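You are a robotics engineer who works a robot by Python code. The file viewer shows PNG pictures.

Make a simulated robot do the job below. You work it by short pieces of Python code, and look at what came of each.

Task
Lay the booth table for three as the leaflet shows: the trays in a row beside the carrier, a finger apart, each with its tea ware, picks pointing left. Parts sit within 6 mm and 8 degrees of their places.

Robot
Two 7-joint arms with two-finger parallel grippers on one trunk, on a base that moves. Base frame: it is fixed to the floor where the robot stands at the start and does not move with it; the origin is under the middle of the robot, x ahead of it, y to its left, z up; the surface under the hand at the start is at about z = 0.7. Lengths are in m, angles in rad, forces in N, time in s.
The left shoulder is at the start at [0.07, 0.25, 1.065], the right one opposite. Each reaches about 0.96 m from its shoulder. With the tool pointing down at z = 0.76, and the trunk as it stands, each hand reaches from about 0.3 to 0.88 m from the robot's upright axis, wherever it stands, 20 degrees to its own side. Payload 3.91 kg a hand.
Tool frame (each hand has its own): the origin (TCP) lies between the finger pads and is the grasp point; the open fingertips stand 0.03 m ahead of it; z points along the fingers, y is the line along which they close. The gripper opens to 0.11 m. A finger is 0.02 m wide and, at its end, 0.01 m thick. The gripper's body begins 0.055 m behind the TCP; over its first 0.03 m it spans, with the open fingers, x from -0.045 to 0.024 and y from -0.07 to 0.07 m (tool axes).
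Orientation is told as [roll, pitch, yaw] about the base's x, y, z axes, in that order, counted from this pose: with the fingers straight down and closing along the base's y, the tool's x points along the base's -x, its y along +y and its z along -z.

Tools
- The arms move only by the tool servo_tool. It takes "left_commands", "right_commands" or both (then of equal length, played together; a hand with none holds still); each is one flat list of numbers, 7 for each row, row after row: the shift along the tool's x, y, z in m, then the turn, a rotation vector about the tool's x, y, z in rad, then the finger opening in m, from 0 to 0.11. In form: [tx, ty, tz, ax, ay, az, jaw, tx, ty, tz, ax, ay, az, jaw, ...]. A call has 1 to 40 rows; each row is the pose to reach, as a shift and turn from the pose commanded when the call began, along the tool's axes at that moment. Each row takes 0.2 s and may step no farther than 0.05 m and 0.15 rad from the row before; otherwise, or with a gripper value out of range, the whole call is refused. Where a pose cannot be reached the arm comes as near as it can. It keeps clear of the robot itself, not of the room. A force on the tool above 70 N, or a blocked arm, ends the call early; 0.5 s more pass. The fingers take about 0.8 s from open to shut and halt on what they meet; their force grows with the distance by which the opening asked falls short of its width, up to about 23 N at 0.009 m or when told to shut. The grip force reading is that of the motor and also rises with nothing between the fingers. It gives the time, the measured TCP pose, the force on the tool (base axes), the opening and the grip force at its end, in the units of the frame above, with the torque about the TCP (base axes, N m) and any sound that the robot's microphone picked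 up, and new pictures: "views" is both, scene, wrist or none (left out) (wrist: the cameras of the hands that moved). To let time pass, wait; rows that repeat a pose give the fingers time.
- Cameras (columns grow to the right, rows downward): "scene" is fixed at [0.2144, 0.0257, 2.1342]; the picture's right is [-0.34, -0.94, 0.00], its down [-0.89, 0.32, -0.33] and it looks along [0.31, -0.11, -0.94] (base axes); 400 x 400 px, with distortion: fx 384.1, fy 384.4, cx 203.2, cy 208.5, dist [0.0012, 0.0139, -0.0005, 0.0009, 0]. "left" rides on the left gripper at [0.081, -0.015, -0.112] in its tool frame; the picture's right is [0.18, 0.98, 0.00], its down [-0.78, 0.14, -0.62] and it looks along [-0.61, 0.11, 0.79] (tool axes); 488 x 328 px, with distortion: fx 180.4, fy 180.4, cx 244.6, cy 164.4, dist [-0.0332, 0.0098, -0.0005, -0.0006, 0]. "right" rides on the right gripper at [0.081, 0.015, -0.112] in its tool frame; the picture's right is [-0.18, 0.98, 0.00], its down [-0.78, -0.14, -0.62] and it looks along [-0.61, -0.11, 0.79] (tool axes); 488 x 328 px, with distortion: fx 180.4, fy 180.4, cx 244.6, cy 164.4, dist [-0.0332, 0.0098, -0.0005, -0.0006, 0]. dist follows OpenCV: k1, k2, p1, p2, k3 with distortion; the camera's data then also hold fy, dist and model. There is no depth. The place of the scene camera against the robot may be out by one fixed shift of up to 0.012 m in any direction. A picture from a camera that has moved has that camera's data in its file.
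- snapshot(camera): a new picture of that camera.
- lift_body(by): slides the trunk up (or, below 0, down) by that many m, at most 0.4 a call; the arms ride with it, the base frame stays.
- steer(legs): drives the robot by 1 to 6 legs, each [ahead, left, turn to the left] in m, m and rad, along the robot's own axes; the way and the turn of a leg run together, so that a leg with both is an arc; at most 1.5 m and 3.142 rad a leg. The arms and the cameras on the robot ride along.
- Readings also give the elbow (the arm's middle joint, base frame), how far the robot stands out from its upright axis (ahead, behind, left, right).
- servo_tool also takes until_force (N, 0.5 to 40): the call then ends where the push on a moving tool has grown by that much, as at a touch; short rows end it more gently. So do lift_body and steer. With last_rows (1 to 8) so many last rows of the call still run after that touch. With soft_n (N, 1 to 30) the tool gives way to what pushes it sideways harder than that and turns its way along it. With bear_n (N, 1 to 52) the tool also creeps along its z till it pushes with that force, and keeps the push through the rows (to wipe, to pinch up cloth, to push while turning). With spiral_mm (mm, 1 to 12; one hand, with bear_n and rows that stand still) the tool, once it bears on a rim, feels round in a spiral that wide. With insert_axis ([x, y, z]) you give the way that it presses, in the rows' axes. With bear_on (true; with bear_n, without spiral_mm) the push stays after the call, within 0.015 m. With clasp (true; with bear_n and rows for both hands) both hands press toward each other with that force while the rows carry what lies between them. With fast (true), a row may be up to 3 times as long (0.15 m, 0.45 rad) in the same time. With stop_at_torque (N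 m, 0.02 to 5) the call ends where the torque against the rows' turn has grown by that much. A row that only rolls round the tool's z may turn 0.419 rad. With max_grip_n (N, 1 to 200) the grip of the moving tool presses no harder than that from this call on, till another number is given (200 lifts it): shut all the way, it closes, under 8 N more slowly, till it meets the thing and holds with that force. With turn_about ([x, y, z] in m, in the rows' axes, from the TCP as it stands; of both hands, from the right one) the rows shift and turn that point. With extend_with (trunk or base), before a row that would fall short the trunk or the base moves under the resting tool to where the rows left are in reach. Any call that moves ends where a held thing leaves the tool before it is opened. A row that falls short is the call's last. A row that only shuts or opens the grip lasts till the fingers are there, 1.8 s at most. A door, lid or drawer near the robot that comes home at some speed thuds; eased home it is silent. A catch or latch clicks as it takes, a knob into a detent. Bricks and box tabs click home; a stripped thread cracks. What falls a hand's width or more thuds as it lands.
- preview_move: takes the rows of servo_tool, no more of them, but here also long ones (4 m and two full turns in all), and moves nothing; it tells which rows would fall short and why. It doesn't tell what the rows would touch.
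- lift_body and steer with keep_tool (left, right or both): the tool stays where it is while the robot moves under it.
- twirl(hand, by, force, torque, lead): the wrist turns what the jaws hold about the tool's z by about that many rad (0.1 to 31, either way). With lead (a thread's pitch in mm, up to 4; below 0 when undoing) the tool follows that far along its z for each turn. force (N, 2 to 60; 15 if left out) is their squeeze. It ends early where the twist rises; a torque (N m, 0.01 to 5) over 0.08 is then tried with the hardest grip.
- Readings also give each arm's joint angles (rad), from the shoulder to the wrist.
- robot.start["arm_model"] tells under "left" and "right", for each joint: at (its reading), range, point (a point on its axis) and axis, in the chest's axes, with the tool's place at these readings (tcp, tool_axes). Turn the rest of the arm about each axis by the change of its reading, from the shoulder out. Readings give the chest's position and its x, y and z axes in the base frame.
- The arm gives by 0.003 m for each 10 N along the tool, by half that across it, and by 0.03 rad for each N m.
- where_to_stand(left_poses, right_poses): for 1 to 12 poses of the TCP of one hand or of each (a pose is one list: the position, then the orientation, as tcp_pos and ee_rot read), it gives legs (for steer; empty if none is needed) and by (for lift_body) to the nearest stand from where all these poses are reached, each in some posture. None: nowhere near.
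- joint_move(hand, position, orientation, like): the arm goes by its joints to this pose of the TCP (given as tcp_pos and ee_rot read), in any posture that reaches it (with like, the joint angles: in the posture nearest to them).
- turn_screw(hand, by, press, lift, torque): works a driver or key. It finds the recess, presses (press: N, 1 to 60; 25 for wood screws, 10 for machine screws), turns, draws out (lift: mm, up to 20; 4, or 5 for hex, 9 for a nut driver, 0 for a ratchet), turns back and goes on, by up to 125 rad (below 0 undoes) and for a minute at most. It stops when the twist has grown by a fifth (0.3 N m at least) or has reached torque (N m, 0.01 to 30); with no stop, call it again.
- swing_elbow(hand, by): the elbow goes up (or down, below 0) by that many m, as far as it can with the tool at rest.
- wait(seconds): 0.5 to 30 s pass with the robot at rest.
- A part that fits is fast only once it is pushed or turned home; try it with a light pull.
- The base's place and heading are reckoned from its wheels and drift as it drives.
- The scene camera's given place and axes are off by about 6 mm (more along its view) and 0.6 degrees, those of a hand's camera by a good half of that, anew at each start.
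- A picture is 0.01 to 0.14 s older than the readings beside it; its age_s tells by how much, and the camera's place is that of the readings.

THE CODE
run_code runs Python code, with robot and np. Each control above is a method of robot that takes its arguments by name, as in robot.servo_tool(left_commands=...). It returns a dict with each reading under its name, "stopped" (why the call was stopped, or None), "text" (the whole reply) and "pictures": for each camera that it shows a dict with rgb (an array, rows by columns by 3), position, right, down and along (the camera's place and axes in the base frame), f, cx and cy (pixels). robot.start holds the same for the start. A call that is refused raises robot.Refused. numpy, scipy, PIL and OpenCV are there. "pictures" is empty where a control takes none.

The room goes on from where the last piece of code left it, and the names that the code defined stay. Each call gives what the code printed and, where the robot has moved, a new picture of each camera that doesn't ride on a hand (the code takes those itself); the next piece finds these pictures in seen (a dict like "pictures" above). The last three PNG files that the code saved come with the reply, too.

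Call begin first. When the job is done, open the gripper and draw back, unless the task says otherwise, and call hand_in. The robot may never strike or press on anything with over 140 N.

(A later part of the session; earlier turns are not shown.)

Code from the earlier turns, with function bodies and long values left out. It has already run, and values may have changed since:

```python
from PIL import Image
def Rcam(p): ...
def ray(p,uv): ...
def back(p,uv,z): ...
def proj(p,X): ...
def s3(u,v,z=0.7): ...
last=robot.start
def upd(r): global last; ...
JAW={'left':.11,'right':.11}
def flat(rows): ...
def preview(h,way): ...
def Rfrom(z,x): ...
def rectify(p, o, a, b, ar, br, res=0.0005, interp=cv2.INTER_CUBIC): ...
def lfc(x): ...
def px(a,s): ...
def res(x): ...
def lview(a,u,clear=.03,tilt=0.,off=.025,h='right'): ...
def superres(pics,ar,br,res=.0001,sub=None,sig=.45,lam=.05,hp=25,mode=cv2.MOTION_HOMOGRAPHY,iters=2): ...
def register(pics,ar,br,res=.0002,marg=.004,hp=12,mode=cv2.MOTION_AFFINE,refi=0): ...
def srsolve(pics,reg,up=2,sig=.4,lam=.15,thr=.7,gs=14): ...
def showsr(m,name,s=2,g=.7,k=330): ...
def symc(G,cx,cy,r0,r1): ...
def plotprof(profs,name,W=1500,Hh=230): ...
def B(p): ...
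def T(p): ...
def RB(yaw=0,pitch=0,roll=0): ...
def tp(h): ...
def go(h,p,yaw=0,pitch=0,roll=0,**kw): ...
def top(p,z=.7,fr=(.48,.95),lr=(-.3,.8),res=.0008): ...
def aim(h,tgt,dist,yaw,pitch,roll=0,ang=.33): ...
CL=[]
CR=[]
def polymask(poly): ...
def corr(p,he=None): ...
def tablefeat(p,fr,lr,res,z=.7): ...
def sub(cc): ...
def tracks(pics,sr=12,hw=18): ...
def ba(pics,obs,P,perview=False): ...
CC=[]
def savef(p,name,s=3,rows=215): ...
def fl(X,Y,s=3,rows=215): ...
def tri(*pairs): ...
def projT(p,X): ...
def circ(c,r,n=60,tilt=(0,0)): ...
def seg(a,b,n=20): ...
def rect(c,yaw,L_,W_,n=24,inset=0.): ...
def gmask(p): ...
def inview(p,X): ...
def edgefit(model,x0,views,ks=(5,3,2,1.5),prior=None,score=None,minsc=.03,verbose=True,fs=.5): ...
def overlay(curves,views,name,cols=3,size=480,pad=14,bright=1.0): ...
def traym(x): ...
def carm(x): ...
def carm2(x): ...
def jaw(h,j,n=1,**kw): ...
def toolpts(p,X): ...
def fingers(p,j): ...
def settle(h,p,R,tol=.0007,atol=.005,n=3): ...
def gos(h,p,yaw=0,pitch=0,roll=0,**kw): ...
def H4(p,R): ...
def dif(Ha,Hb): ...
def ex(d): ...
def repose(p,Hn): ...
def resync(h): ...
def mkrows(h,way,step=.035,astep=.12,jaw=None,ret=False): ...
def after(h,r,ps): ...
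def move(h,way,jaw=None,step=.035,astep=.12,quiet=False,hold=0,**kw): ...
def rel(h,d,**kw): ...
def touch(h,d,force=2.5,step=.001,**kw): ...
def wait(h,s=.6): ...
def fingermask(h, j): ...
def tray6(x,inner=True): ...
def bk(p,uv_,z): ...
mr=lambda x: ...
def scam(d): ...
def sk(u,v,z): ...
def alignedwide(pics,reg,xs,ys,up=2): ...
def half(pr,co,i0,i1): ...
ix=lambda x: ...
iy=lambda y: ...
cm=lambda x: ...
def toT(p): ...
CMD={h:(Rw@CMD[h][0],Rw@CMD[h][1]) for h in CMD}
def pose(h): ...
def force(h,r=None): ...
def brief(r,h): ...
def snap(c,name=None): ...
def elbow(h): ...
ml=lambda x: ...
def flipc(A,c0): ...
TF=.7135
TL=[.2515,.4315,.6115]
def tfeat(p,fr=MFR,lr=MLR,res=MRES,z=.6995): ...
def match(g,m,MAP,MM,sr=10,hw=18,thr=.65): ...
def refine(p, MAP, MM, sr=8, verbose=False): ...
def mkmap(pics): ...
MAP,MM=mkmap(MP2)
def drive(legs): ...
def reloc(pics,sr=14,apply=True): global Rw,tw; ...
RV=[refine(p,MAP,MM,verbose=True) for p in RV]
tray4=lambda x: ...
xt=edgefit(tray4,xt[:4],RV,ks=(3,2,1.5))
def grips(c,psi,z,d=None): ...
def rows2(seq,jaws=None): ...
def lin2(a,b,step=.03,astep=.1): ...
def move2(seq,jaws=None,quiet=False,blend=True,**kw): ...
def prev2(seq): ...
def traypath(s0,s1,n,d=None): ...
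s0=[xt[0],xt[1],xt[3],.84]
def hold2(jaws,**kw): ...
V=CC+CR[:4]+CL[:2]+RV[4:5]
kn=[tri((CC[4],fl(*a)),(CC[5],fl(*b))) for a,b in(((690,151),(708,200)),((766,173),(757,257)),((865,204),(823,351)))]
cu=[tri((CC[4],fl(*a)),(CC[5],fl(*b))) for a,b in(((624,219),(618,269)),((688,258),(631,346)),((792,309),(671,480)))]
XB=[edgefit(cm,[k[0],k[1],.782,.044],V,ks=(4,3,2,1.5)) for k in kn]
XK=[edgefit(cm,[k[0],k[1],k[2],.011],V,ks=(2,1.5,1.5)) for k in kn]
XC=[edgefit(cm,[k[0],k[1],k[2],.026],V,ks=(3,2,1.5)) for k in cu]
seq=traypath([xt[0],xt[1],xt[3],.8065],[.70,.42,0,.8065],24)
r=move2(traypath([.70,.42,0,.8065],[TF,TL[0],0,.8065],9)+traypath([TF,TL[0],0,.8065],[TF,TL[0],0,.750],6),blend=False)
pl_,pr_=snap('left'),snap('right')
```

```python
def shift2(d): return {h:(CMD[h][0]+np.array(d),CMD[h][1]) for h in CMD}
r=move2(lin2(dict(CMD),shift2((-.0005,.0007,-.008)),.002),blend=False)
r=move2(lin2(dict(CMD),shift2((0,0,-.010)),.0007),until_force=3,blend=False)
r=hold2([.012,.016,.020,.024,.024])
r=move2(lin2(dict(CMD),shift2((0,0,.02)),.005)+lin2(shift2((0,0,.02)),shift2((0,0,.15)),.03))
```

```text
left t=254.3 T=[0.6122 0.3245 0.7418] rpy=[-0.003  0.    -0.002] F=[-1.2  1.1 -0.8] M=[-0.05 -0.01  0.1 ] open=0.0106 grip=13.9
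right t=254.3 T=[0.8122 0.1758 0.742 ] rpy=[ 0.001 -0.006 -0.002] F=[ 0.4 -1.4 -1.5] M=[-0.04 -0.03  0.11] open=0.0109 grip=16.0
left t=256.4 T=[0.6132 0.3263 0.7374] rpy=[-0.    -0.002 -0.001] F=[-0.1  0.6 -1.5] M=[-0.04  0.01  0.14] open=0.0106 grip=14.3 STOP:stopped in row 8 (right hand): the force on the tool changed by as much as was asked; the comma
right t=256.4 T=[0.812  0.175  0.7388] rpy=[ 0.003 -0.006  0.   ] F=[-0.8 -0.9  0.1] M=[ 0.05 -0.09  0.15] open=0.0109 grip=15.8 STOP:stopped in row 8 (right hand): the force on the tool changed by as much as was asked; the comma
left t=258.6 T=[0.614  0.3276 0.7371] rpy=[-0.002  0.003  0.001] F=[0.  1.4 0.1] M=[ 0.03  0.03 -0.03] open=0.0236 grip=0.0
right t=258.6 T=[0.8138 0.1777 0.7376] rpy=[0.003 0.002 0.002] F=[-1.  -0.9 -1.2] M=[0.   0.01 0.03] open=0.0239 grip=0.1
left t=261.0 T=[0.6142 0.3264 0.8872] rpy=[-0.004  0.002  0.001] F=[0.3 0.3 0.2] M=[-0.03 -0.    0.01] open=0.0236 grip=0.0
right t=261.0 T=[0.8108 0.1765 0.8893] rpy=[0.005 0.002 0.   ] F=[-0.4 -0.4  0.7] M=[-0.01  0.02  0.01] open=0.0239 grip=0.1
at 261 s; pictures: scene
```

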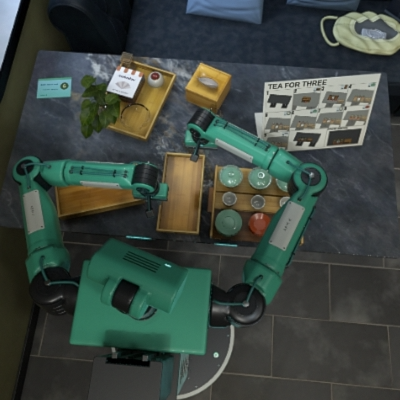

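```python
JAW['left']=JAW['right']=.11
r=go('right',(.70,.02,.98),0,.1,quiet=True)
V1=[]
for a in [((.70,.30,.72),.38,0,.1,0),((.71,.30,.72),.36,-.9,.1,0),((.70,.55,.74),.35,-.3,.1,0),((.70,.55,.74),.33,.2,.0,0)]:
    r=move('left',[aim('left',*a)],hold=1,quiet=True); V1.append(snap('left'))
r=move('right',[aim('right',(.70,.22,.72),.38,0.2,.1,0)],hold=1,quiet=True); V1.append(snap('right'))
V1=[refine(p,MAP,MM,verbose=True) for p in V1]
x1=edgefit(tray4,[TF,TL[0],.7215,0],V1,ks=(3,2,1.5))
x2=edgefit(tray4,[xt[0],xt[1],.7435,xt[3]],V1,ks=(4,3,2,1.5))
overlay(tray4(x1)+tray4(x2),V1[:3]+V1[4:],'a.png',cols=2,size=760)
```

```text
refine n 199 shift mm [ 1.  -0.5] [-1.4 -0.5 -0.4  0.1  1.5 -0.2] res 0.08
refine n 77 shift mm [-0.7 -1.7] [-0.5 -0.8 -0.1  1.5 -0.4  1.2] res 0.15
refine n 204 shift mm [0.9 0.1] [-0.7  0.4 -0.   0.1  0.1  0.5] res 0.1
refine n 170 shift mm [0.1 1.3] [-0.5  0.7 -0.1 -1.   0.2 -0.8] res 0.1
refine n 89 shift mm [1.1 1.3] [-0.7  0.3 -0.4 -0.7 -0.3  0.1] res 0.11
fit [0.7135 0.2517 0.7205 0.0075] n 392 med 0.13
fit [ 0.6888  0.5717  0.7427 -1.2704] n 420 med 0.12
at 274 s; pictures: scene, a.png
```

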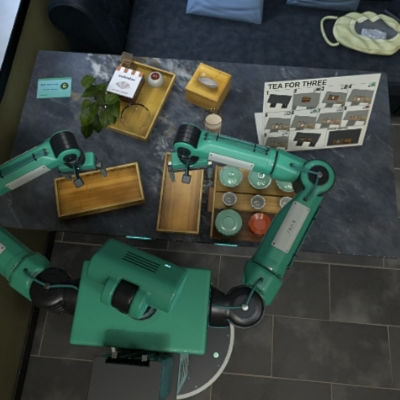

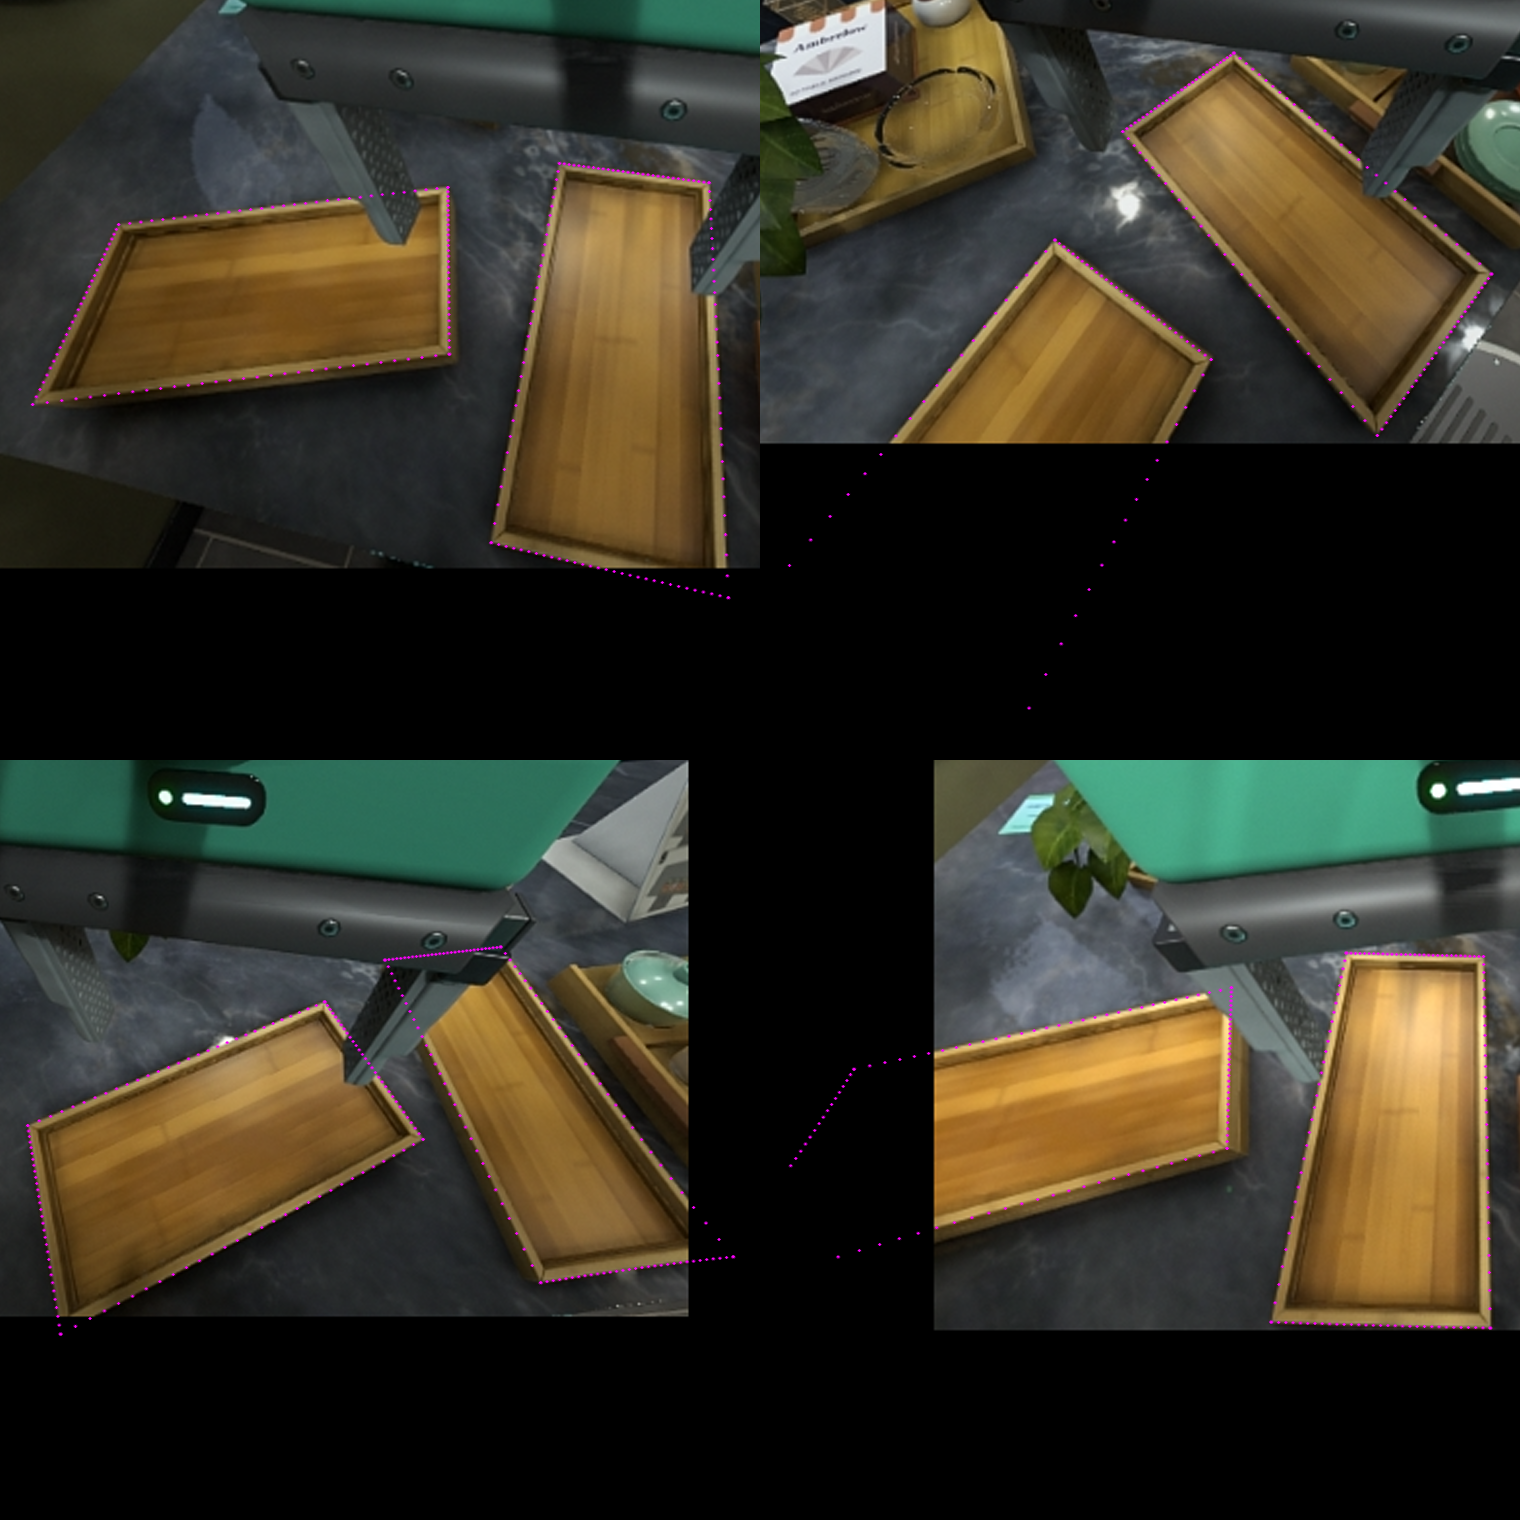

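```python
def tray_grab(c,psi,zf,d=None,jw=.034,approach=True):
    # zf: height of the tray's floor
    JAW['left']=JAW['right']=jw
    if approach:
        g0=grips(c,psi,.90,d)
        for h in('left','right'):
            r=move(h,[g0[h]],quiet=True); assert not r['stopped'] and 'out of reach' not in r['text']
    r=move2(lin2(dict(CMD),grips(c,psi,zf+.055,d),.02),quiet=True); assert not r['stopped'] and 'out of reach' not in r['text']
    r=move2(lin2(dict(CMD),grips(c,psi,zf+.0315,d),.002),until_force=3,blend=False,quiet=True); assert not r['stopped']
    r=hold2([j for j in(.026,.018,.014,.011,.008,.004,0,0,0) if j<jw])
    assert .007<r['left_opening']<.013 and .007<r['right_opening']<.013
def tray_down(jw=.024):
    r=move2(lin2(dict(CMD),shift2((0,0,-.012)),.0007),until_force=3,blend=False); assert r['stopped']
    r=hold2([j for j in(.012,.016,.020,.024) if j<jw]+[jw,jw],quiet=True)
    r=move2(lin2(dict(CMD),shift2((0,0,.02)),.005)+lin2(shift2((0,0,.02)),shift2((0,0,.14)),.03),quiet=True)
tray_grab(x2[:2],x2[3],.728)
r=move2(lin2(dict(CMD),grips(x2[:2],x2[3],.79),.004),blend=False)
savef(snap('right'),'a.png',2.5)
```

```text
left t=287.9 T=[0.7298 0.6897 0.7575] rpy=[ 0.    -0.004 -1.267] F=[1.2 1.4 0.6] M=[0.   0.09 0.02] open=0.0106 grip=16.5
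right t=287.9 T=[0.6471 0.4537 0.7588] rpy=[ 0.002  0.    -1.266] F=[-0.8 -3.  -0.4] M=[0.01 0.06 0.07] open=0.0107 grip=15.9
left t=289.8 T=[0.7313 0.6892 0.789 ] rpy=[ 0.    -0.007 -1.265] F=[ 1.8  1.4 -1.1] M=[0.   0.13 0.07] open=0.0106 grip=16.5
right t=289.8 T=[0.6479 0.4549 0.7892] rpy=[ 0.001 -0.002 -1.265] F=[-0.8 -0.6 -2.5] M=[-0.05 -0.04  0.14] open=0.0107 grip=16.9
at 290 s; pictures: scene, a.png
```

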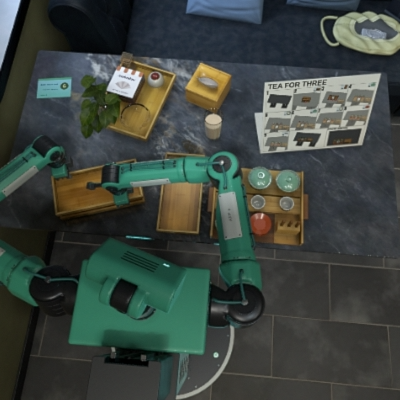

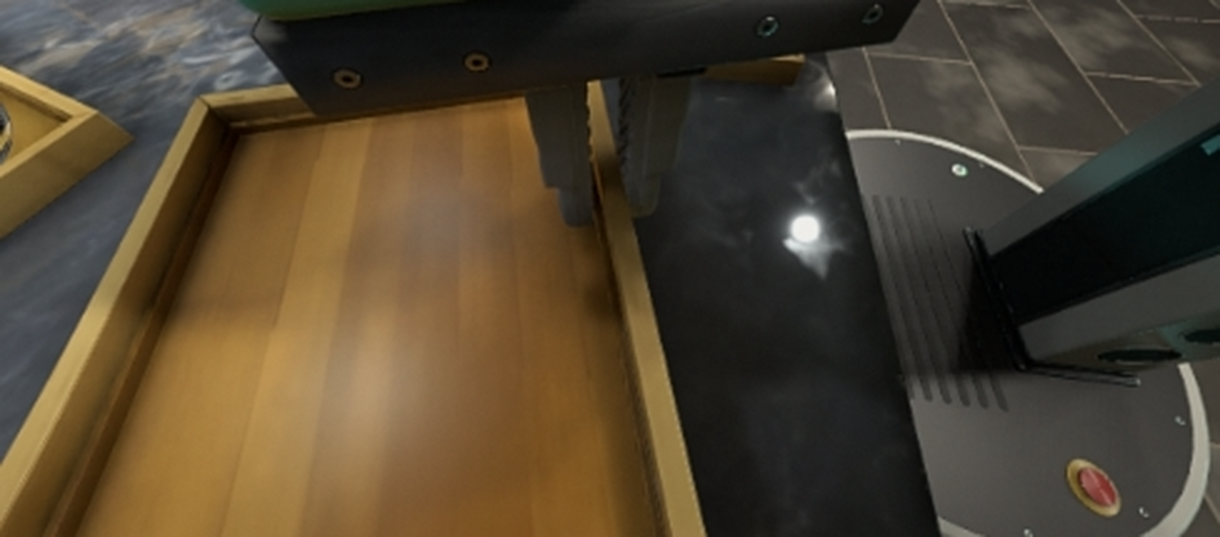

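```python
r=move2(traypath([x2[0],x2[1],x2[3],.79],[.69,.42,0,.79],24),blend=False); assert not r['stopped']
r=move2(traypath([.69,.42,0,.79],[x1[0],x1[1],.002,.79],9)+traypath([x1[0],x1[1],.002,.79],[x1[0],x1[1],.002,.765],5),blend=False); assert not r['stopped']
tray_down()
JAW['left']=JAW['right']=.11
r=go('right',(.70,.02,.98),0,.1,quiet=True)
V2=[]
for a in [((.70,.30,.72),.38,0,.1,0),((.70,.55,.72),.35,-.3,.1,0),((.70,.55,.72),.34,.2,.0,0)]:
    r=move('left',[aim('left',*a)],hold=1,quiet=True); V2.append(snap('left'))
V2=[refine(p,MAP,MM,verbose=True) for p in V2]
x3=edgefit(tray4,[xt[0],xt[1],.721,xt[3]],V2,ks=(4,3,2,1.5))
overlay(tray4(x3),V2[:2],'a.png',cols=2,size=760)
```

```text
left t=295.1 T=[0.5913 0.4958 0.7902] rpy=[-0.007 -0.007  0.004] F=[ 2.6 -1.6 -2.7] M=[-0.02 -0.08  0.09] open=0.0106 grip=16.5
right t=295.1 T=[0.7912 0.3475 0.7899] rpy=[0.005 0.002 0.004] F=[-3.4  1.7 -1.2] M=[0.1  0.1  0.05] open=0.0107 grip=16.4
left t=298.2 T=[0.615  0.3243 0.7641] rpy=[-0.003 -0.005  0.006] F=[ 2.   0.  -0.8] M=[-0.07 -0.12  0.19] open=0.0106 grip=16.8
right t=298.2 T=[0.8139 0.1763 0.7644] rpy=[ 0.004 -0.002  0.005] F=[-1.7 -1.1 -1.7] M=[0.04 0.05 0.16] open=0.0107 grip=16.1
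left t=300.8 T=[0.6126 0.3259 0.7585] rpy=[-0.001 -0.005  0.006] F=[ 1.2  0.8 -0.4] M=[0.   0.02 0.  ] open=0.0106 grip=16.3 STOP:stopped in row 11 (right hand): the force on the tool changed by as much as was asked; the comm
right t=300.8 T=[0.8143 0.1777 0.7591] rpy=[ 0.002 -0.003  0.003] F=[-0.3  0.4  0.6] M=[ 0.01 -0.07  0.18] open=0.0107 grip=16.4 STOP:stopped in row 11 (right hand): the force on the tool changed by as much as was asked; the comm
refine n 208 shift mm [2.1 1.9] [-2.5  1.2 -0.2 -1.2  1.5 -0.2] res 0.08
refine n 199 shift mm [-1.2 -0.1] [ 0.2  0.2  0.   1.6  2.  -1.2] res 0.1
refine n 157 shift mm [-1.1 -1.2] [ 0.6 -0.9  0.  -0.6  4.5  2.7] res 0.08
fit [ 0.6887  0.5717  0.7205 -1.2708] n 317 med 0.13
at 313 s; pictures: scene, a.png
```

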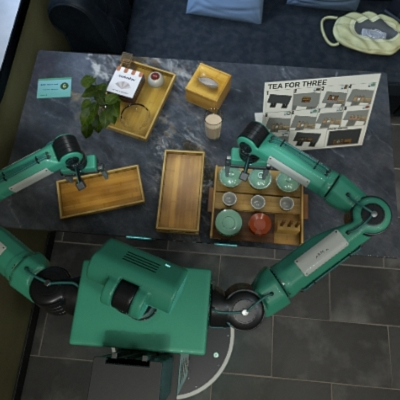

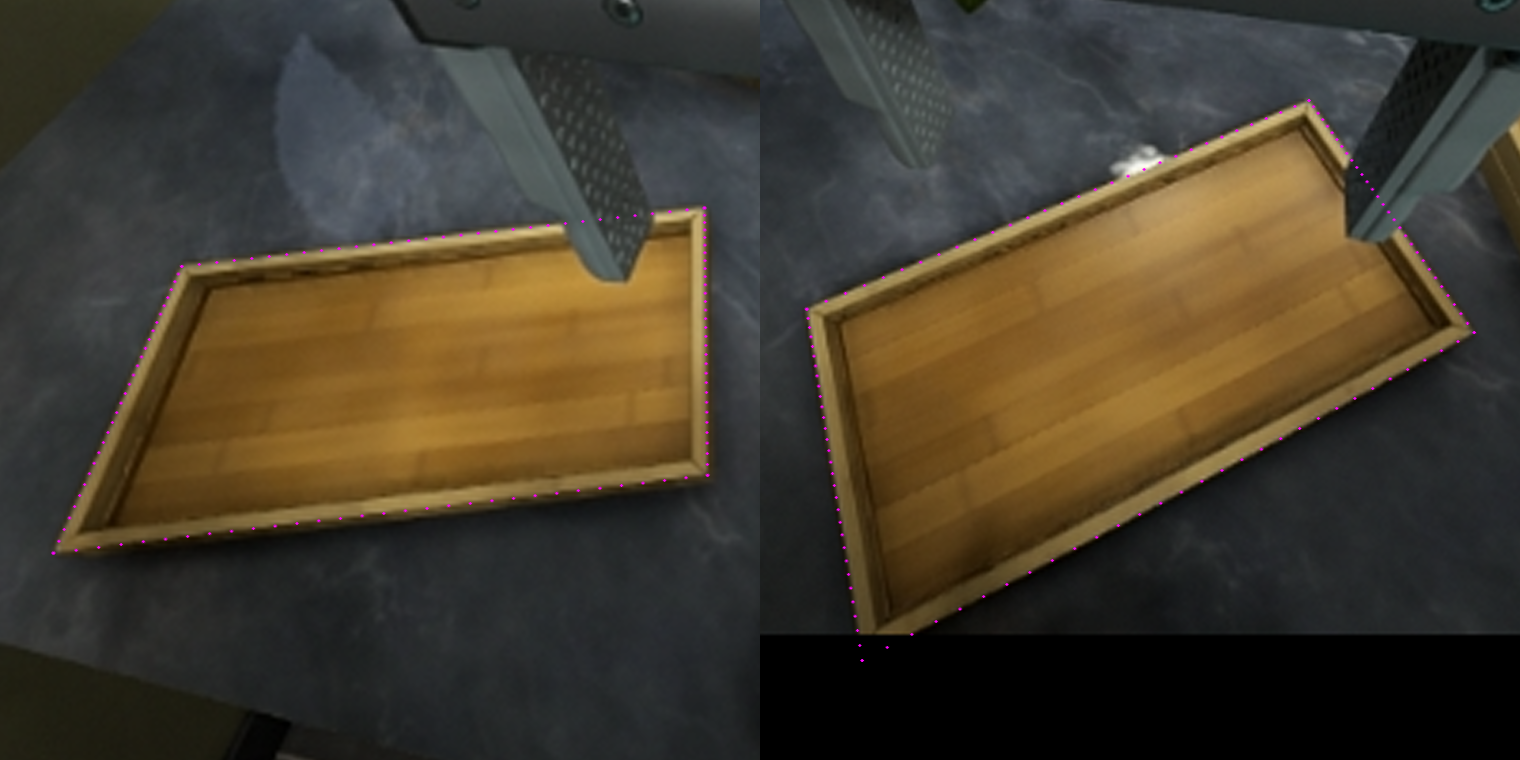

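```python
r=go('left',(.70,.48,.98),0,.1,quiet=True)
r=go('right',(.70,-.02,.98),0,.1,quiet=True)
r=drive([[0,0,.2]])
RV=[]
for a in [((.74,.45,.7),.38,0,.1,0),((.74,.45,.7),.36,-.5,.1,0),((.74,.58,.7),.36,-.3,.1,0),((.72,.60,.7),.38,0,.1,0)]:
    r=move('left',[aim('left',*a)],hold=1,quiet=True); RV.append(snap('left')); print(elbow('left'),r['stands out'])
for a in [((.76,.30,.7),.36,0,.1,0),((.76,.33,.7),.36,-.4,.1,0),((.76,.36,.7),.34,-.9,.1,0)]:
    r=move('right',[aim('right',*a)],hold=1,quiet=True); RV.append(snap('right'))
RV=reloc(RV)
RV=[refine(p,MAP,MM) for p in RV]
x3=edgefit(tray4,x3,RV,ks=(3,2,1.5))
g0=grips(x3[:2],x3[3],.87)
seq=lin2(dict(CMD),g0,.08,.25)+[grips(x3[:2],x3[3],.737)]+traypath([x3[0],x3[1],x3[3],.76],[TF,TL[2],0,.76],7)+[grips((TF,TL[2]),0,.737)]
print(len(seq),prev2(seq))
```

```text
left t=315.8 T=[0.6475 0.5767 0.9821] rpy=[0.006 0.099 0.2  ] F=[ 0.2  0.7 -0.3] M=[ 0.   -0.01  0.01] open=0.1099 grip=0.1
right t=315.8 T=[0.7476 0.0873 0.9773] rpy=[0.001 0.103 0.198] F=[-0.1  0.  -0.4] M=[0.02 0.02 0.03] open=0.1096 grip=0.0
base [0.1918 0.2682 0.    ] 0.211 [0.586, 0.29, 0.602, 0.657] [-0.526, 0.414]
[0.5313 0.7623 1.0547] [0.632, 0.29, 0.488, 0.657]
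[0.5365 0.7574 1.0535] [0.642, 0.29, 0.48, 0.657]
[0.469  0.8289 1.0538] [0.671, 0.29, 0.573, 0.656]
[0.4462 0.8498 1.0557] [0.647, 0.29, 0.599, 0.656]
left 195 [0.6 0.9] | left 133 [-0.7  1.6] | left 179 [0.3 1.2] | left 182 [0.9 2.2] | right 63 [-0.2  1.5] | right 60 [-0.8 -1.4] | right 42 [0.2 1.8] | 
drift [0.0002 0.0013 0.0002] res 0.5123716591575096
fit [ 0.6888  0.5717  0.7208 -1.2708] n 538 med 0.12
15 every row is in reach
at 327 s; pictures: scene
```

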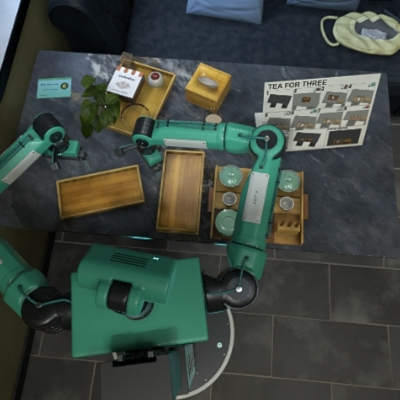

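```python
tray_grab(x3[:2],x3[3],.706)
r=move2(lin2(dict(CMD),grips(x3[:2],x3[3],.752),.003),blend=False)
r=move2(traypath([x3[0],x3[1],x3[3],.752],[.69,.60,-.004,.752],22),blend=False); assert not r['stopped']; print(r['stands out'])
r=move2(traypath([.69,.60,-.004,.752],[TF,TL[2],-.004,.744],5),blend=False); assert not r['stopped']; print(r['stands out'])
savef(snap('right'),'a.png',2.5)
```

```text
left t=339.6 T=[0.7305 0.6883 0.7384] rpy=[ 0.005  0.002 -1.272] F=[0.7 1.2 0.7] M=[0.02 0.04 0.03] open=0.0104 grip=21.3
right t=339.6 T=[0.6473 0.4529 0.7366] rpy=[-0.001  0.004 -1.271] F=[ 0.3 -0.3  0.1] M=[ 0.04 -0.06  0.  ] open=0.0105 grip=16.1
left t=340.9 T=[0.7297 0.6895 0.7501] rpy=[-0.003 -0.001 -1.269] F=[ 0.5  0.1 -0.8] M=[-0.08  0.07  0.11] open=0.0104 grip=21.3
right t=340.9 T=[0.6472 0.4537 0.7513] rpy=[ 0.001  0.002 -1.267] F=[-0.9 -0.6 -2.5] M=[-0.03 -0.06  0.09] open=0.0105 grip=16.1
left t=345.6 T=[0.5907 0.6744 0.7509] rpy=[-0.002  0.     0.001] F=[-0.8  1.1 -1.5] M=[-0.06 -0.03  0.04] open=0.0104 grip=21.3
right t=345.6 T=[0.7903 0.5256 0.7498] rpy=[-0.004  0.002 -0.001] F=[ 1.5 -0.8 -1.1] M=[0.05 0.03 0.01] open=0.0105 grip=16.3
[0.691, 0.29, 0.678, 0.316]
left t=347.0 T=[0.6138 0.686  0.744 ] rpy=[-0.002  0.     0.002] F=[-0.9  2.5 -1.4] M=[-0.02 -0.03  0.13] open=0.0104 grip=21.4
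right t=347.0 T=[0.8132 0.5361 0.7433] rpy=[-0.002  0.002  0.001] F=[ 1.  -2.9 -1.7] M=[0.02 0.04 0.19] open=0.0105 grip=15.7
[0.719, 0.29, 0.672, 0.319]
at 347 s; pictures: scene, a.png
```

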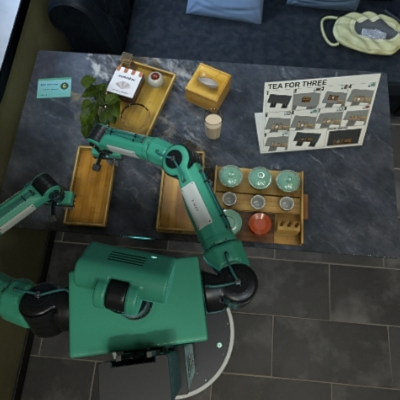

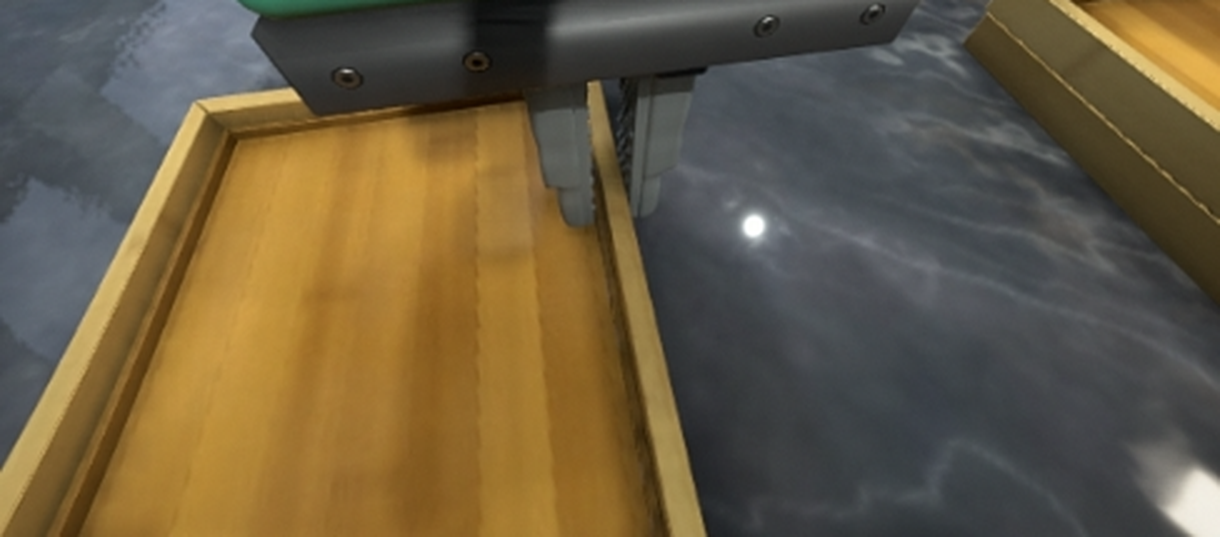

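```python
tray_down()
JAW['left']=JAW['right']=.11
V3=[]
r=move('right',[aim('right',(.72,.27,.72),.38,0,.1,0)],hold=1,quiet=True); V3.append(snap('right'))
r=move('right',[aim('right',(.72,.20,.72),.38,0.4,.1,0)],hold=1,quiet=True); V3.append(snap('right'))
r=go('right',(.70,.05,.98),0,.1,quiet=True)
for a in [((.70,.60,.72),.37,0,.1,0),((.70,.52,.72),.37,-.5,.1,0),((.70,.42,.72),.38,0,.1,0)]:
    r=move('left',[aim('left',*a)],hold=1,quiet=True); V3.append(snap('left'))
V3=[refine(p,MAP,MM,verbose=True) for p in V3]
x3=edgefit(tray4,[TF,TL[2],.721,0],V3,ks=(3,2,1.5))
x2=edgefit(tray4,[TF,TL[0],.743,0.005],V3,ks=(3,2,1.5))
overlay(tray4(x3)+tray4(x2),[V3[0],V3[-1]],'a.png',cols=2,size=760)
```

```text
left t=349.8 T=[0.6147 0.6861 0.7383] rpy=[-0.004 -0.001 -0.002] F=[0.4 1.2 0.1] M=[0.   0.04 0.02] open=0.0104 grip=21.3 STOP:stopped in row 11 (left hand): the force on the tool changed by as much as was asked; the comma
right t=349.8 T=[0.8125 0.536  0.7376] rpy=[-0.002  0.001 -0.001] F=[ 0.4 -1.6  1.2] M=[ 0.04 -0.07  0.04] open=0.0105 grip=16.4 STOP:stopped in row 11 (left hand): the force on the tool changed by as much as was asked; the comma
refine n 29 shift mm [ 2.1 -1.2] [-1.3 -1.2 -0.   0.3 -2.4 -0.4] res 0.13
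refine n 119 shift mm [1.3 1.9] [-0.3 -0.7  0.2  0.4 -3.6 -1.3] res 0.09
refine n 144 shift mm [-0.2  0.4] [ 0.2  0.1 -0.3 -0.4  0.8  0.8] res 0.08
refine n 207 shift mm [ 0.7 -1.9] [-1.4 -0.9 -0.1  0.7 -0.   0.5] res 0.11
refine n 203 shift mm [ 0.4 -0.7] [-0.8 -0.9 -0.5  0.3  0.7 -1.1] res 0.09
fit [0.7117 0.6103 0.7207 0.0038] n 399 med 0.13
fit [0.7154 0.2516 0.7427 0.0123] n 341 med 0.14
at 365 s; pictures: scene, a.png
```

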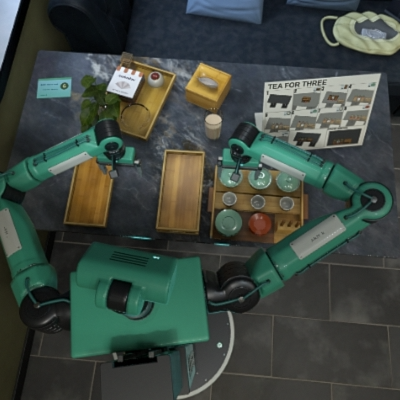

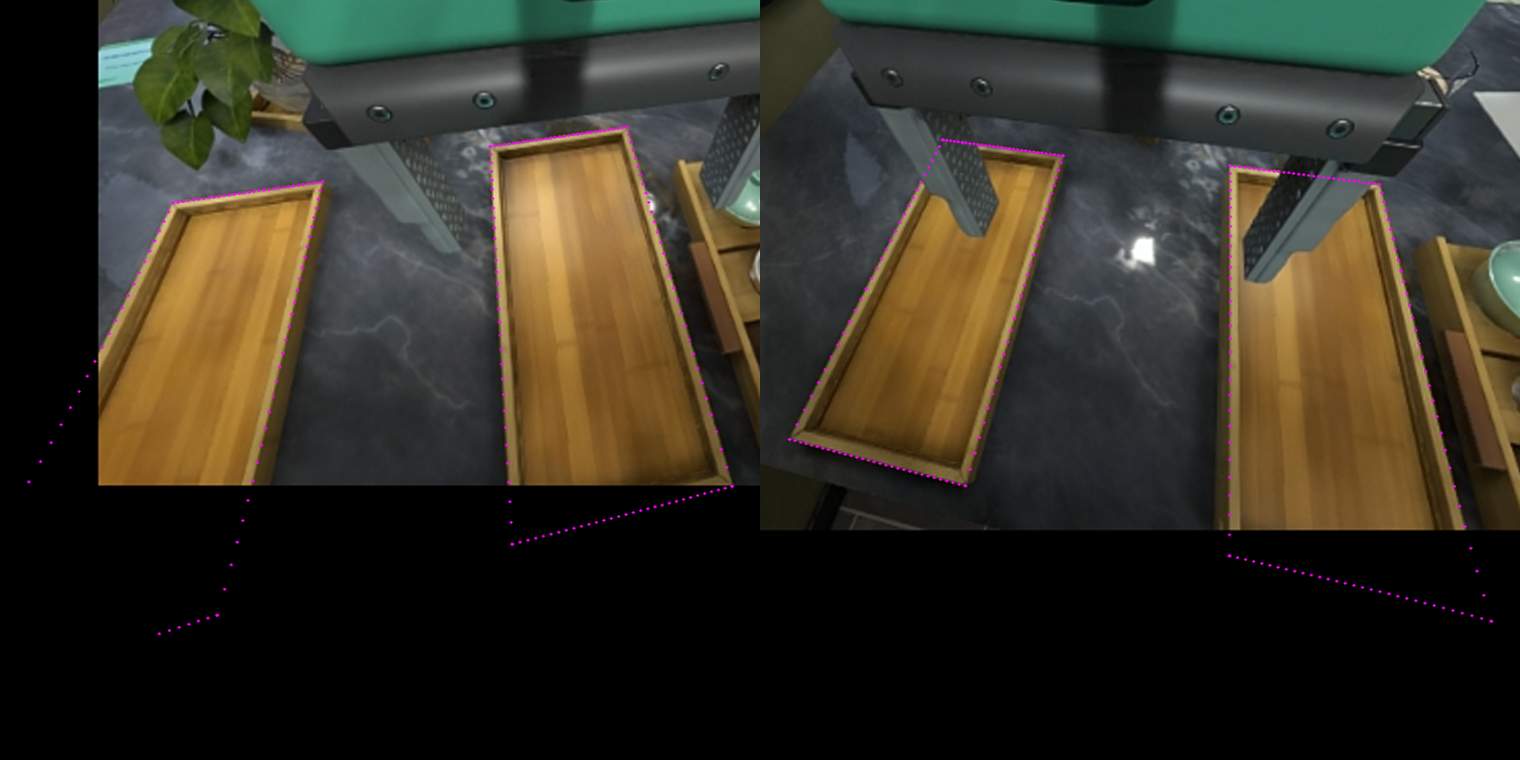

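```python
tray_grab(x2[:2],x2[3],.728)
r=move2(lin2(dict(CMD),grips(x2[:2],x2[3],.778),.003),blend=False)
r=move2(traypath([x2[0],x2[1],x2[3],.778],[.713,.4312,-.003,.778],10),blend=False); assert not r['stopped']
r=move2(traypath([.713,.4312,-.003,.778],[.713,.4312,-.003,.764],3),blend=False); assert not r['stopped']
savef(snap('right'),'a.png',2.5);savef(snap('left'),'b.png',2.5)
```

```text
left t=376.2 T=[0.6137 0.3253 0.7591] rpy=[-0.003 -0.003  0.012] F=[-0.   0.8  0.2] M=[-0.06 -0.14 -0.04] open=0.0109 grip=22.6
right t=376.2 T=[0.8166 0.1759 0.7591] rpy=[0.003 0.001 0.011] F=[-1.1 -1.4  0. ] M=[-0.02  0.05  0.03] open=0.0106 grip=15.3
left t=378.0 T=[0.615  0.3256 0.778 ] rpy=[-0.003 -0.001  0.012] F=[ 0.2 -0.1 -0.7] M=[-0.04 -0.07  0.05] open=0.0109 grip=23.0
right t=378.0 T=[0.8165 0.1776 0.7768] rpy=[0.003 0.    0.011] F=[-0.5 -0.6 -1.1] M=[-0.04 -0.05 -0.06] open=0.0106 grip=15.4
left t=380.4 T=[0.6124 0.5092 0.7777] rpy=[-0.004  0.     0.   ] F=[-2.1  1.7  0.1] M=[-0.1  -0.04 -0.09] open=0.0109 grip=22.5
right t=380.4 T=[0.8123 0.3579 0.7784] rpy=[-0.003 -0.002 -0.003] F=[ 2.5 -0.9 -2.4] M=[-0.   -0.04  0.04] open=0.0106 grip=15.7
left t=381.5 T=[0.6129 0.5064 0.7634] rpy=[-0.004  0.    -0.004] F=[ 1.7 -1.6 -1.6] M=[-0.1  -0.01 -0.09] open=0.0109 grip=23.3
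right t=381.5 T=[0.8136 0.3546 0.7626] rpy=[ 0.002 -0.006 -0.005] F=[-1.4  1.9 -2.5] M=[ 0.08 -0.05 -0.05] open=0.0106 grip=15.6
at 381 s; pictures: scene, a.png, b.png
```

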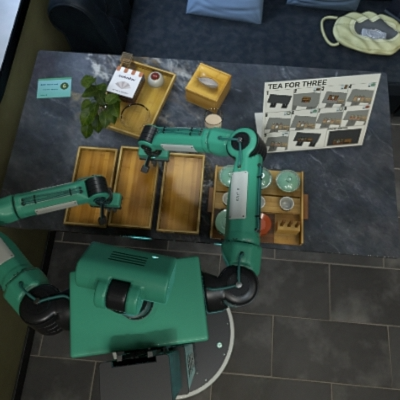

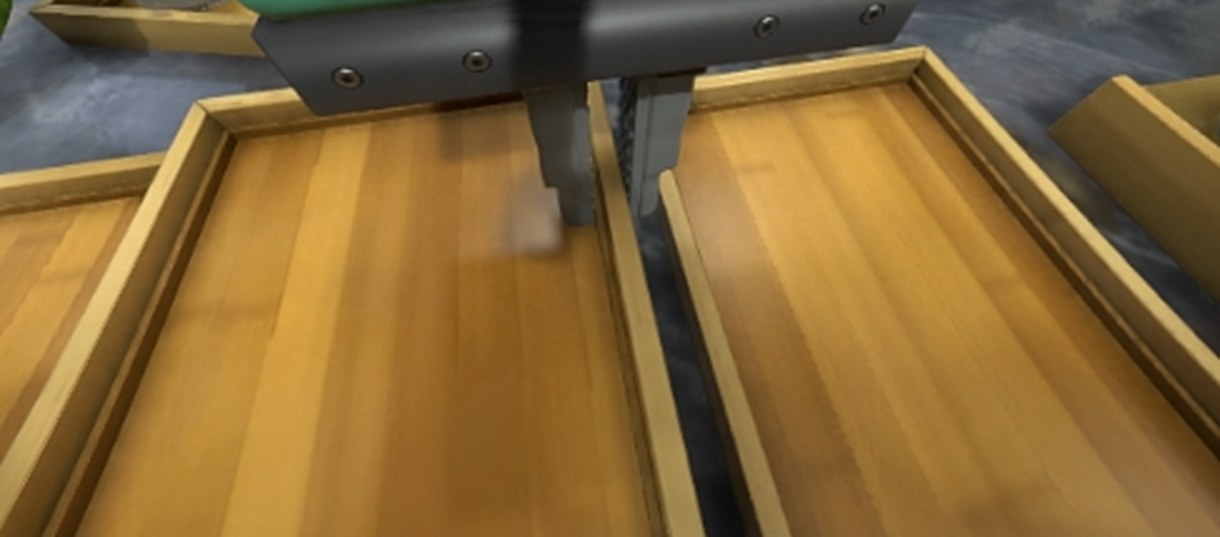

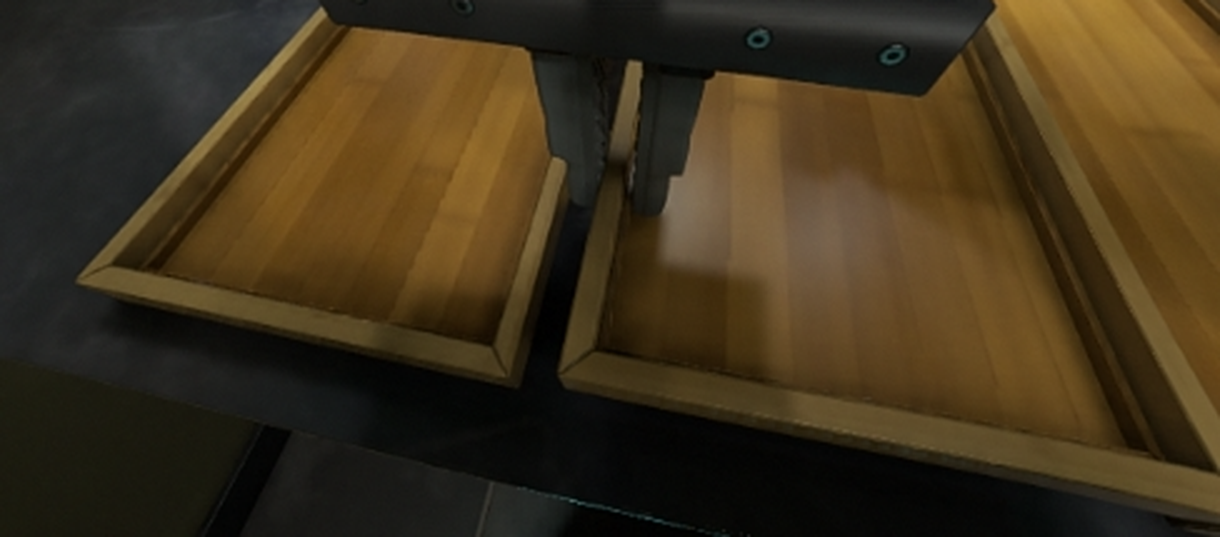

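```python
r=move2(lin2(dict(CMD),shift2((0,0.0003,-.020)),.002),until_force=4,blend=False); assert not r['stopped']
tray_down(.018)
JAW['left']=JAW['right']=.11
V4=[]
for a in [((.72,.30,.72),.38,0,.1,0),((.74,.32,.72),.36,-.6,.1,0),((.72,.18,.72),.38,0.4,.1,0)]:
    r=move('right',[aim('right',*a)],hold=1,quiet=True); V4.append(snap('right'))
r=go('right',(.70,.05,.98),0,.1,quiet=True)
for a in [((.70,.60,.72),.37,0,.1,0),((.70,.52,.72),.37,-.5,.1,0),((.72,.45,.72),.38,-1.3,.1,0),((.70,.42,.72),.40,0,.1,0)]:
    r=move('left',[aim('left',*a)],hold=1,quiet=True); V4.append(snap('left'))
V4=[refine(p,MAP,MM,verbose=True) for p in V4]
XT=[edgefit(tray4,[TF,l,.721,0],V4,ks=(3,2,1.5)) for l in TL]
Image.fromarray(top(corr(V4[-1]),.721,(.5,.95),(-.05,.8),.0006)).save('a.png')
```

```text
left t=383.6 T=[0.6144 0.5077 0.752 ] rpy=[-0.001  0.    -0.001] F=[-0.2  0.  -1.6] M=[-0.02  0.07 -0.08] open=0.0109 grip=23.6 STOP:stopped in row 8 (left hand): the force on the tool changed by as much as was asked; the comman
right t=383.6 T=[0.8136 0.3573 0.7527] rpy=[ 0.    -0.006 -0.003] F=[ 0.2 -0.1 -1.6] M=[ 0.04 -0.05  0.  ] open=0.0106 grip=16.5 STOP:stopped in row 8 (left hand): the force on the tool changed by as much as was asked; the comman
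Traceback (most recent call last):
  File "code56", line 2, in <module>
    r=move2(lin2(dict(CMD),shift2((0,0.0003,-.020)),.002),until_force=4,blend=False); assert not r['stopped']
                                                                                             ^^^^^^^^^^^^^^^^
AssertionError
at 384 s; pictures: scene
```

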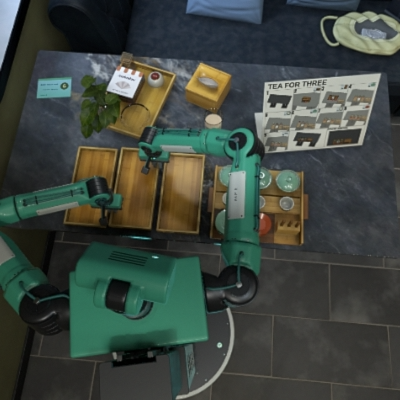

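```python
savef(snap('right'),'a.png',2.5);savef(snap('left'),'b.png',2.5)
print(last['text'])
```

```text
time: 383.6
left_tcp_pos: [0.7701, 0.2047, 0.752]
left_ee_rot: [-0.001, 0.0, -0.431]
left_contact_force: [-0.2, 0.1, -1.6]
left_wrist_torque: [0.01, 0.07, -0.08]
left_opening: 0.0109
left_finger_force: 23.6
left_joint angles: [1.293, 0.721, -1.693, 2.065, 1.234, -1.403, 1.18]
left_elbow: [0.7601, 0.5706, 1.0109]
right_tcp_pos: [0.8884, -0.0151, 0.7527]
right_ee_rot: [0.0, -0.006, -0.433]
right_contact_force: [0.1, -0.2, -1.6]
right_wrist_torque: [0.02, -0.06, 0.0]
right_opening: 0.0106
right_finger_force: 16.5
right_joint angles: [1.628, 0.25, -2.08, 1.424, 1.703, -1.087, 1.335]
right_elbow: [0.6645, -0.2613, 1.1136]
left joints allow a turn about the tool's z of: [4.189, -1.92]
right joints allow a turn about the tool's z of: [1.745, -4.189]
trunk travel left (down, up): [-0.535, 0.405]
robot x, y, heading: [0.287, 0.1644, -0.221]
stands out: [0.68, 0.29, 0.572, 0.415]
chest position: [0.2916, 0.1659, 1.0998]
chest axes: [[0.9745, -0.2243, -0.0045], [0.2243, 0.9745, -0.0007], [0.0045, -0.0003, 1.0]]
stopped in row 8 (left hand): the force on the tool changed by as much as was asked; the commanded pose now lies on the row's line, as far along as the tool got
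at 384 s; pictures: a.png, b.png
```

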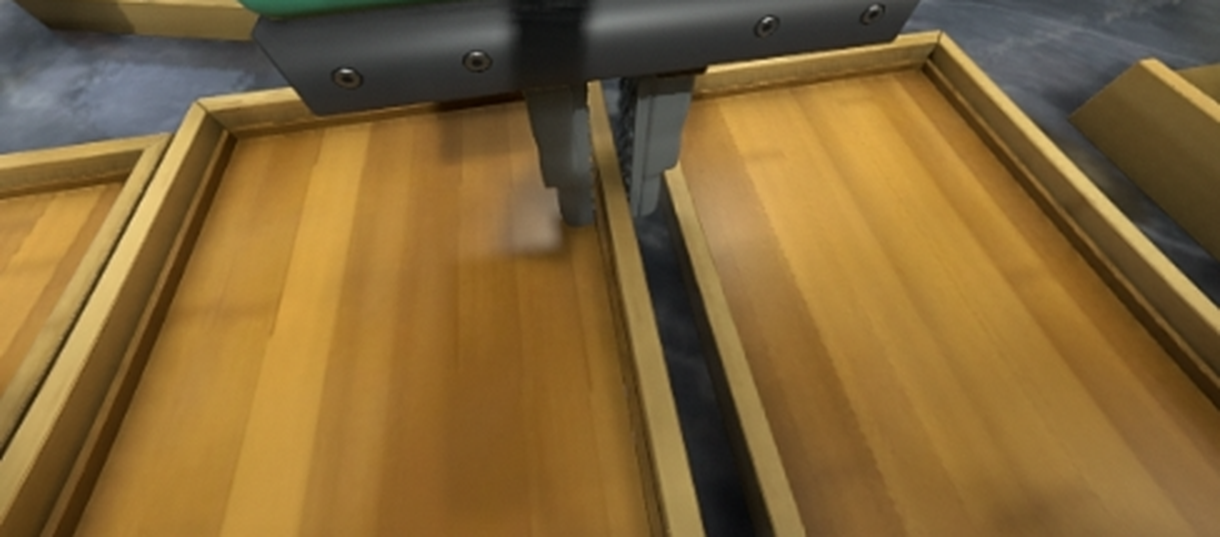

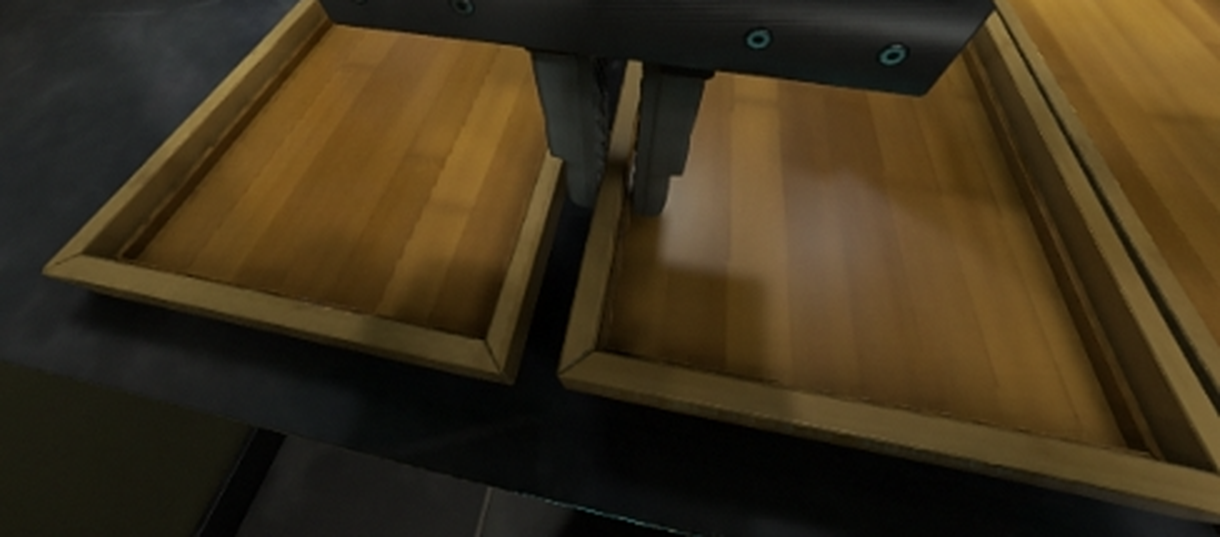

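```python
r=move2(lin2(dict(CMD),grips((.713,.4312),-.003,.744),.0015),until_force=8,blend=False)
for k in range(3):
    r=move2(lin2(dict(CMD),grips((.713,.4312),-.003,.7345),.0007),until_force=3.5,blend=False)
    if pose('left')[0][2]<.7392 and pose('right')[0][2]<.7392: break
else: raise RuntimeError('not down')
r=hold2([.012,.016,.018,.018])
r=move2(lin2(dict(CMD),shift2((0,0,.02)),.004)+lin2(shift2((0,0,.02)),shift2((0,0,.14)),.03),quiet=True)
JAW['left']=JAW['right']=.11
V4=[]
for a in [((.72,.30,.72),.38,0,.1,0),((.74,.32,.72),.36,-.6,.1,0),((.72,.18,.72),.38,0.4,.1,0)]:
    r=move('right',[aim('right',*a)],hold=1,quiet=True); V4.append(snap('right'))
r=go('right',(.70,.05,.98),0,.1,quiet=True)
for a in [((.70,.60,.72),.37,0,.1,0),((.70,.52,.72),.37,-.5,.1,0),((.72,.45,.72),.38,-1.3,.1,0),((.70,.42,.72),.40,0,.1,0)]:
    r=move('left',[aim('left',*a)],hold=1,quiet=True); V4.append(snap('left'))
V4=[refine(p,MAP,MM,verbose=True) for p in V4]
XT=[edgefit(tray4,[TF,l,.721,0],V4,ks=(3,2,1.5)) for l in TL]
Image.fromarray(top(corr(V4[-1]),.721,(.5,.95),(-.05,.8),.0006)).save('a.png')
```

```text
left t=386.1 T=[0.6128 0.5058 0.7437] rpy=[-0.001 -0.001 -0.001] F=[-1.8  2.3 -1.5] M=[-0.14 -0.08 -0.06] open=0.0109 grip=22.3
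right t=386.1 T=[0.8136 0.3546 0.7454] rpy=[ 0.    -0.006 -0.003] F=[ 2.3 -1.4 -1.6] M=[ 0.05 -0.06  0.  ] open=0.0106 grip=16.3
left t=389.1 T=[0.6136 0.5055 0.7369] rpy=[ 0.001  0.004 -0.002] F=[-1.2  1.2 -0.4] M=[-0.07  0.18 -0.05] open=0.0109 grip=22.8 STOP:stopped in row 12 (right hand): the force on the tool changed by as much as was asked; the comm
right t=389.1 T=[0.8143 0.3556 0.7364] rpy=[-0.    -0.004 -0.003] F=[ 1.1 -1.6 -0.8] M=[ 0.04 -0.13 -0.01] open=0.0106 grip=16.2 STOP:stopped in row 12 (right hand): the force on the tool changed by as much as was asked; the comm
left t=391.1 T=[0.6131 0.5038 0.7384] rpy=[-0.003 -0.002 -0.001] F=[-0.4  0.6  0.1] M=[-0.01 -0.02  0.02] open=0.0177 grip=0.1
right t=391.1 T=[0.8132 0.3556 0.7378] rpy=[-0.002  0.    -0.003] F=[-0.7  0.6 -0.6] M=[-0.01  0.    0.  ] open=0.0179 grip=0.0
refine n 15 shift mm [ 0.6 -0.2] [-0.2 -0.1 -0.   0.2 -0.3  0.5] res 0.17
refine n 18 shift mm [-1.1 -0.2] [ 0.2 -0.2  0.1  0.8  0.3 -1. ] res 0.1
refine n 87 shift mm [-0.7  1.8] [ 0.1 -0.2  0.1 -0.6 -0.9 -1.9] res 0.09
refine n 120 shift mm [ 0.  -1.9] [-0.  -1.5  0.5  0.1  0.7  1.8] res 0.09
refine n 159 shift mm [ 0.6 -0.6] [-0.4 -1.  -1.1  0.2  0.7  0.9] res 0.1
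refine n 15 shift mm [-0.6 -1.9] [-1.2 -0.4  0.1  0.8 -1.1  0.5] res 0.13
refine n 148 shift mm [0.5 1.1] [-0.1  0.3 -0.4 -0.6  0.1  0.4] res 0.08
fit [0.7128 0.2511 0.7209 0.0039] n 515 med 0.14
fit [ 0.7128  0.4298  0.7211 -0.0017] n 580 med 0.19
fit [0.7115 0.6103 0.721  0.0032] n 493 med 0.12
at 409 s; pictures: scene, a.png
```

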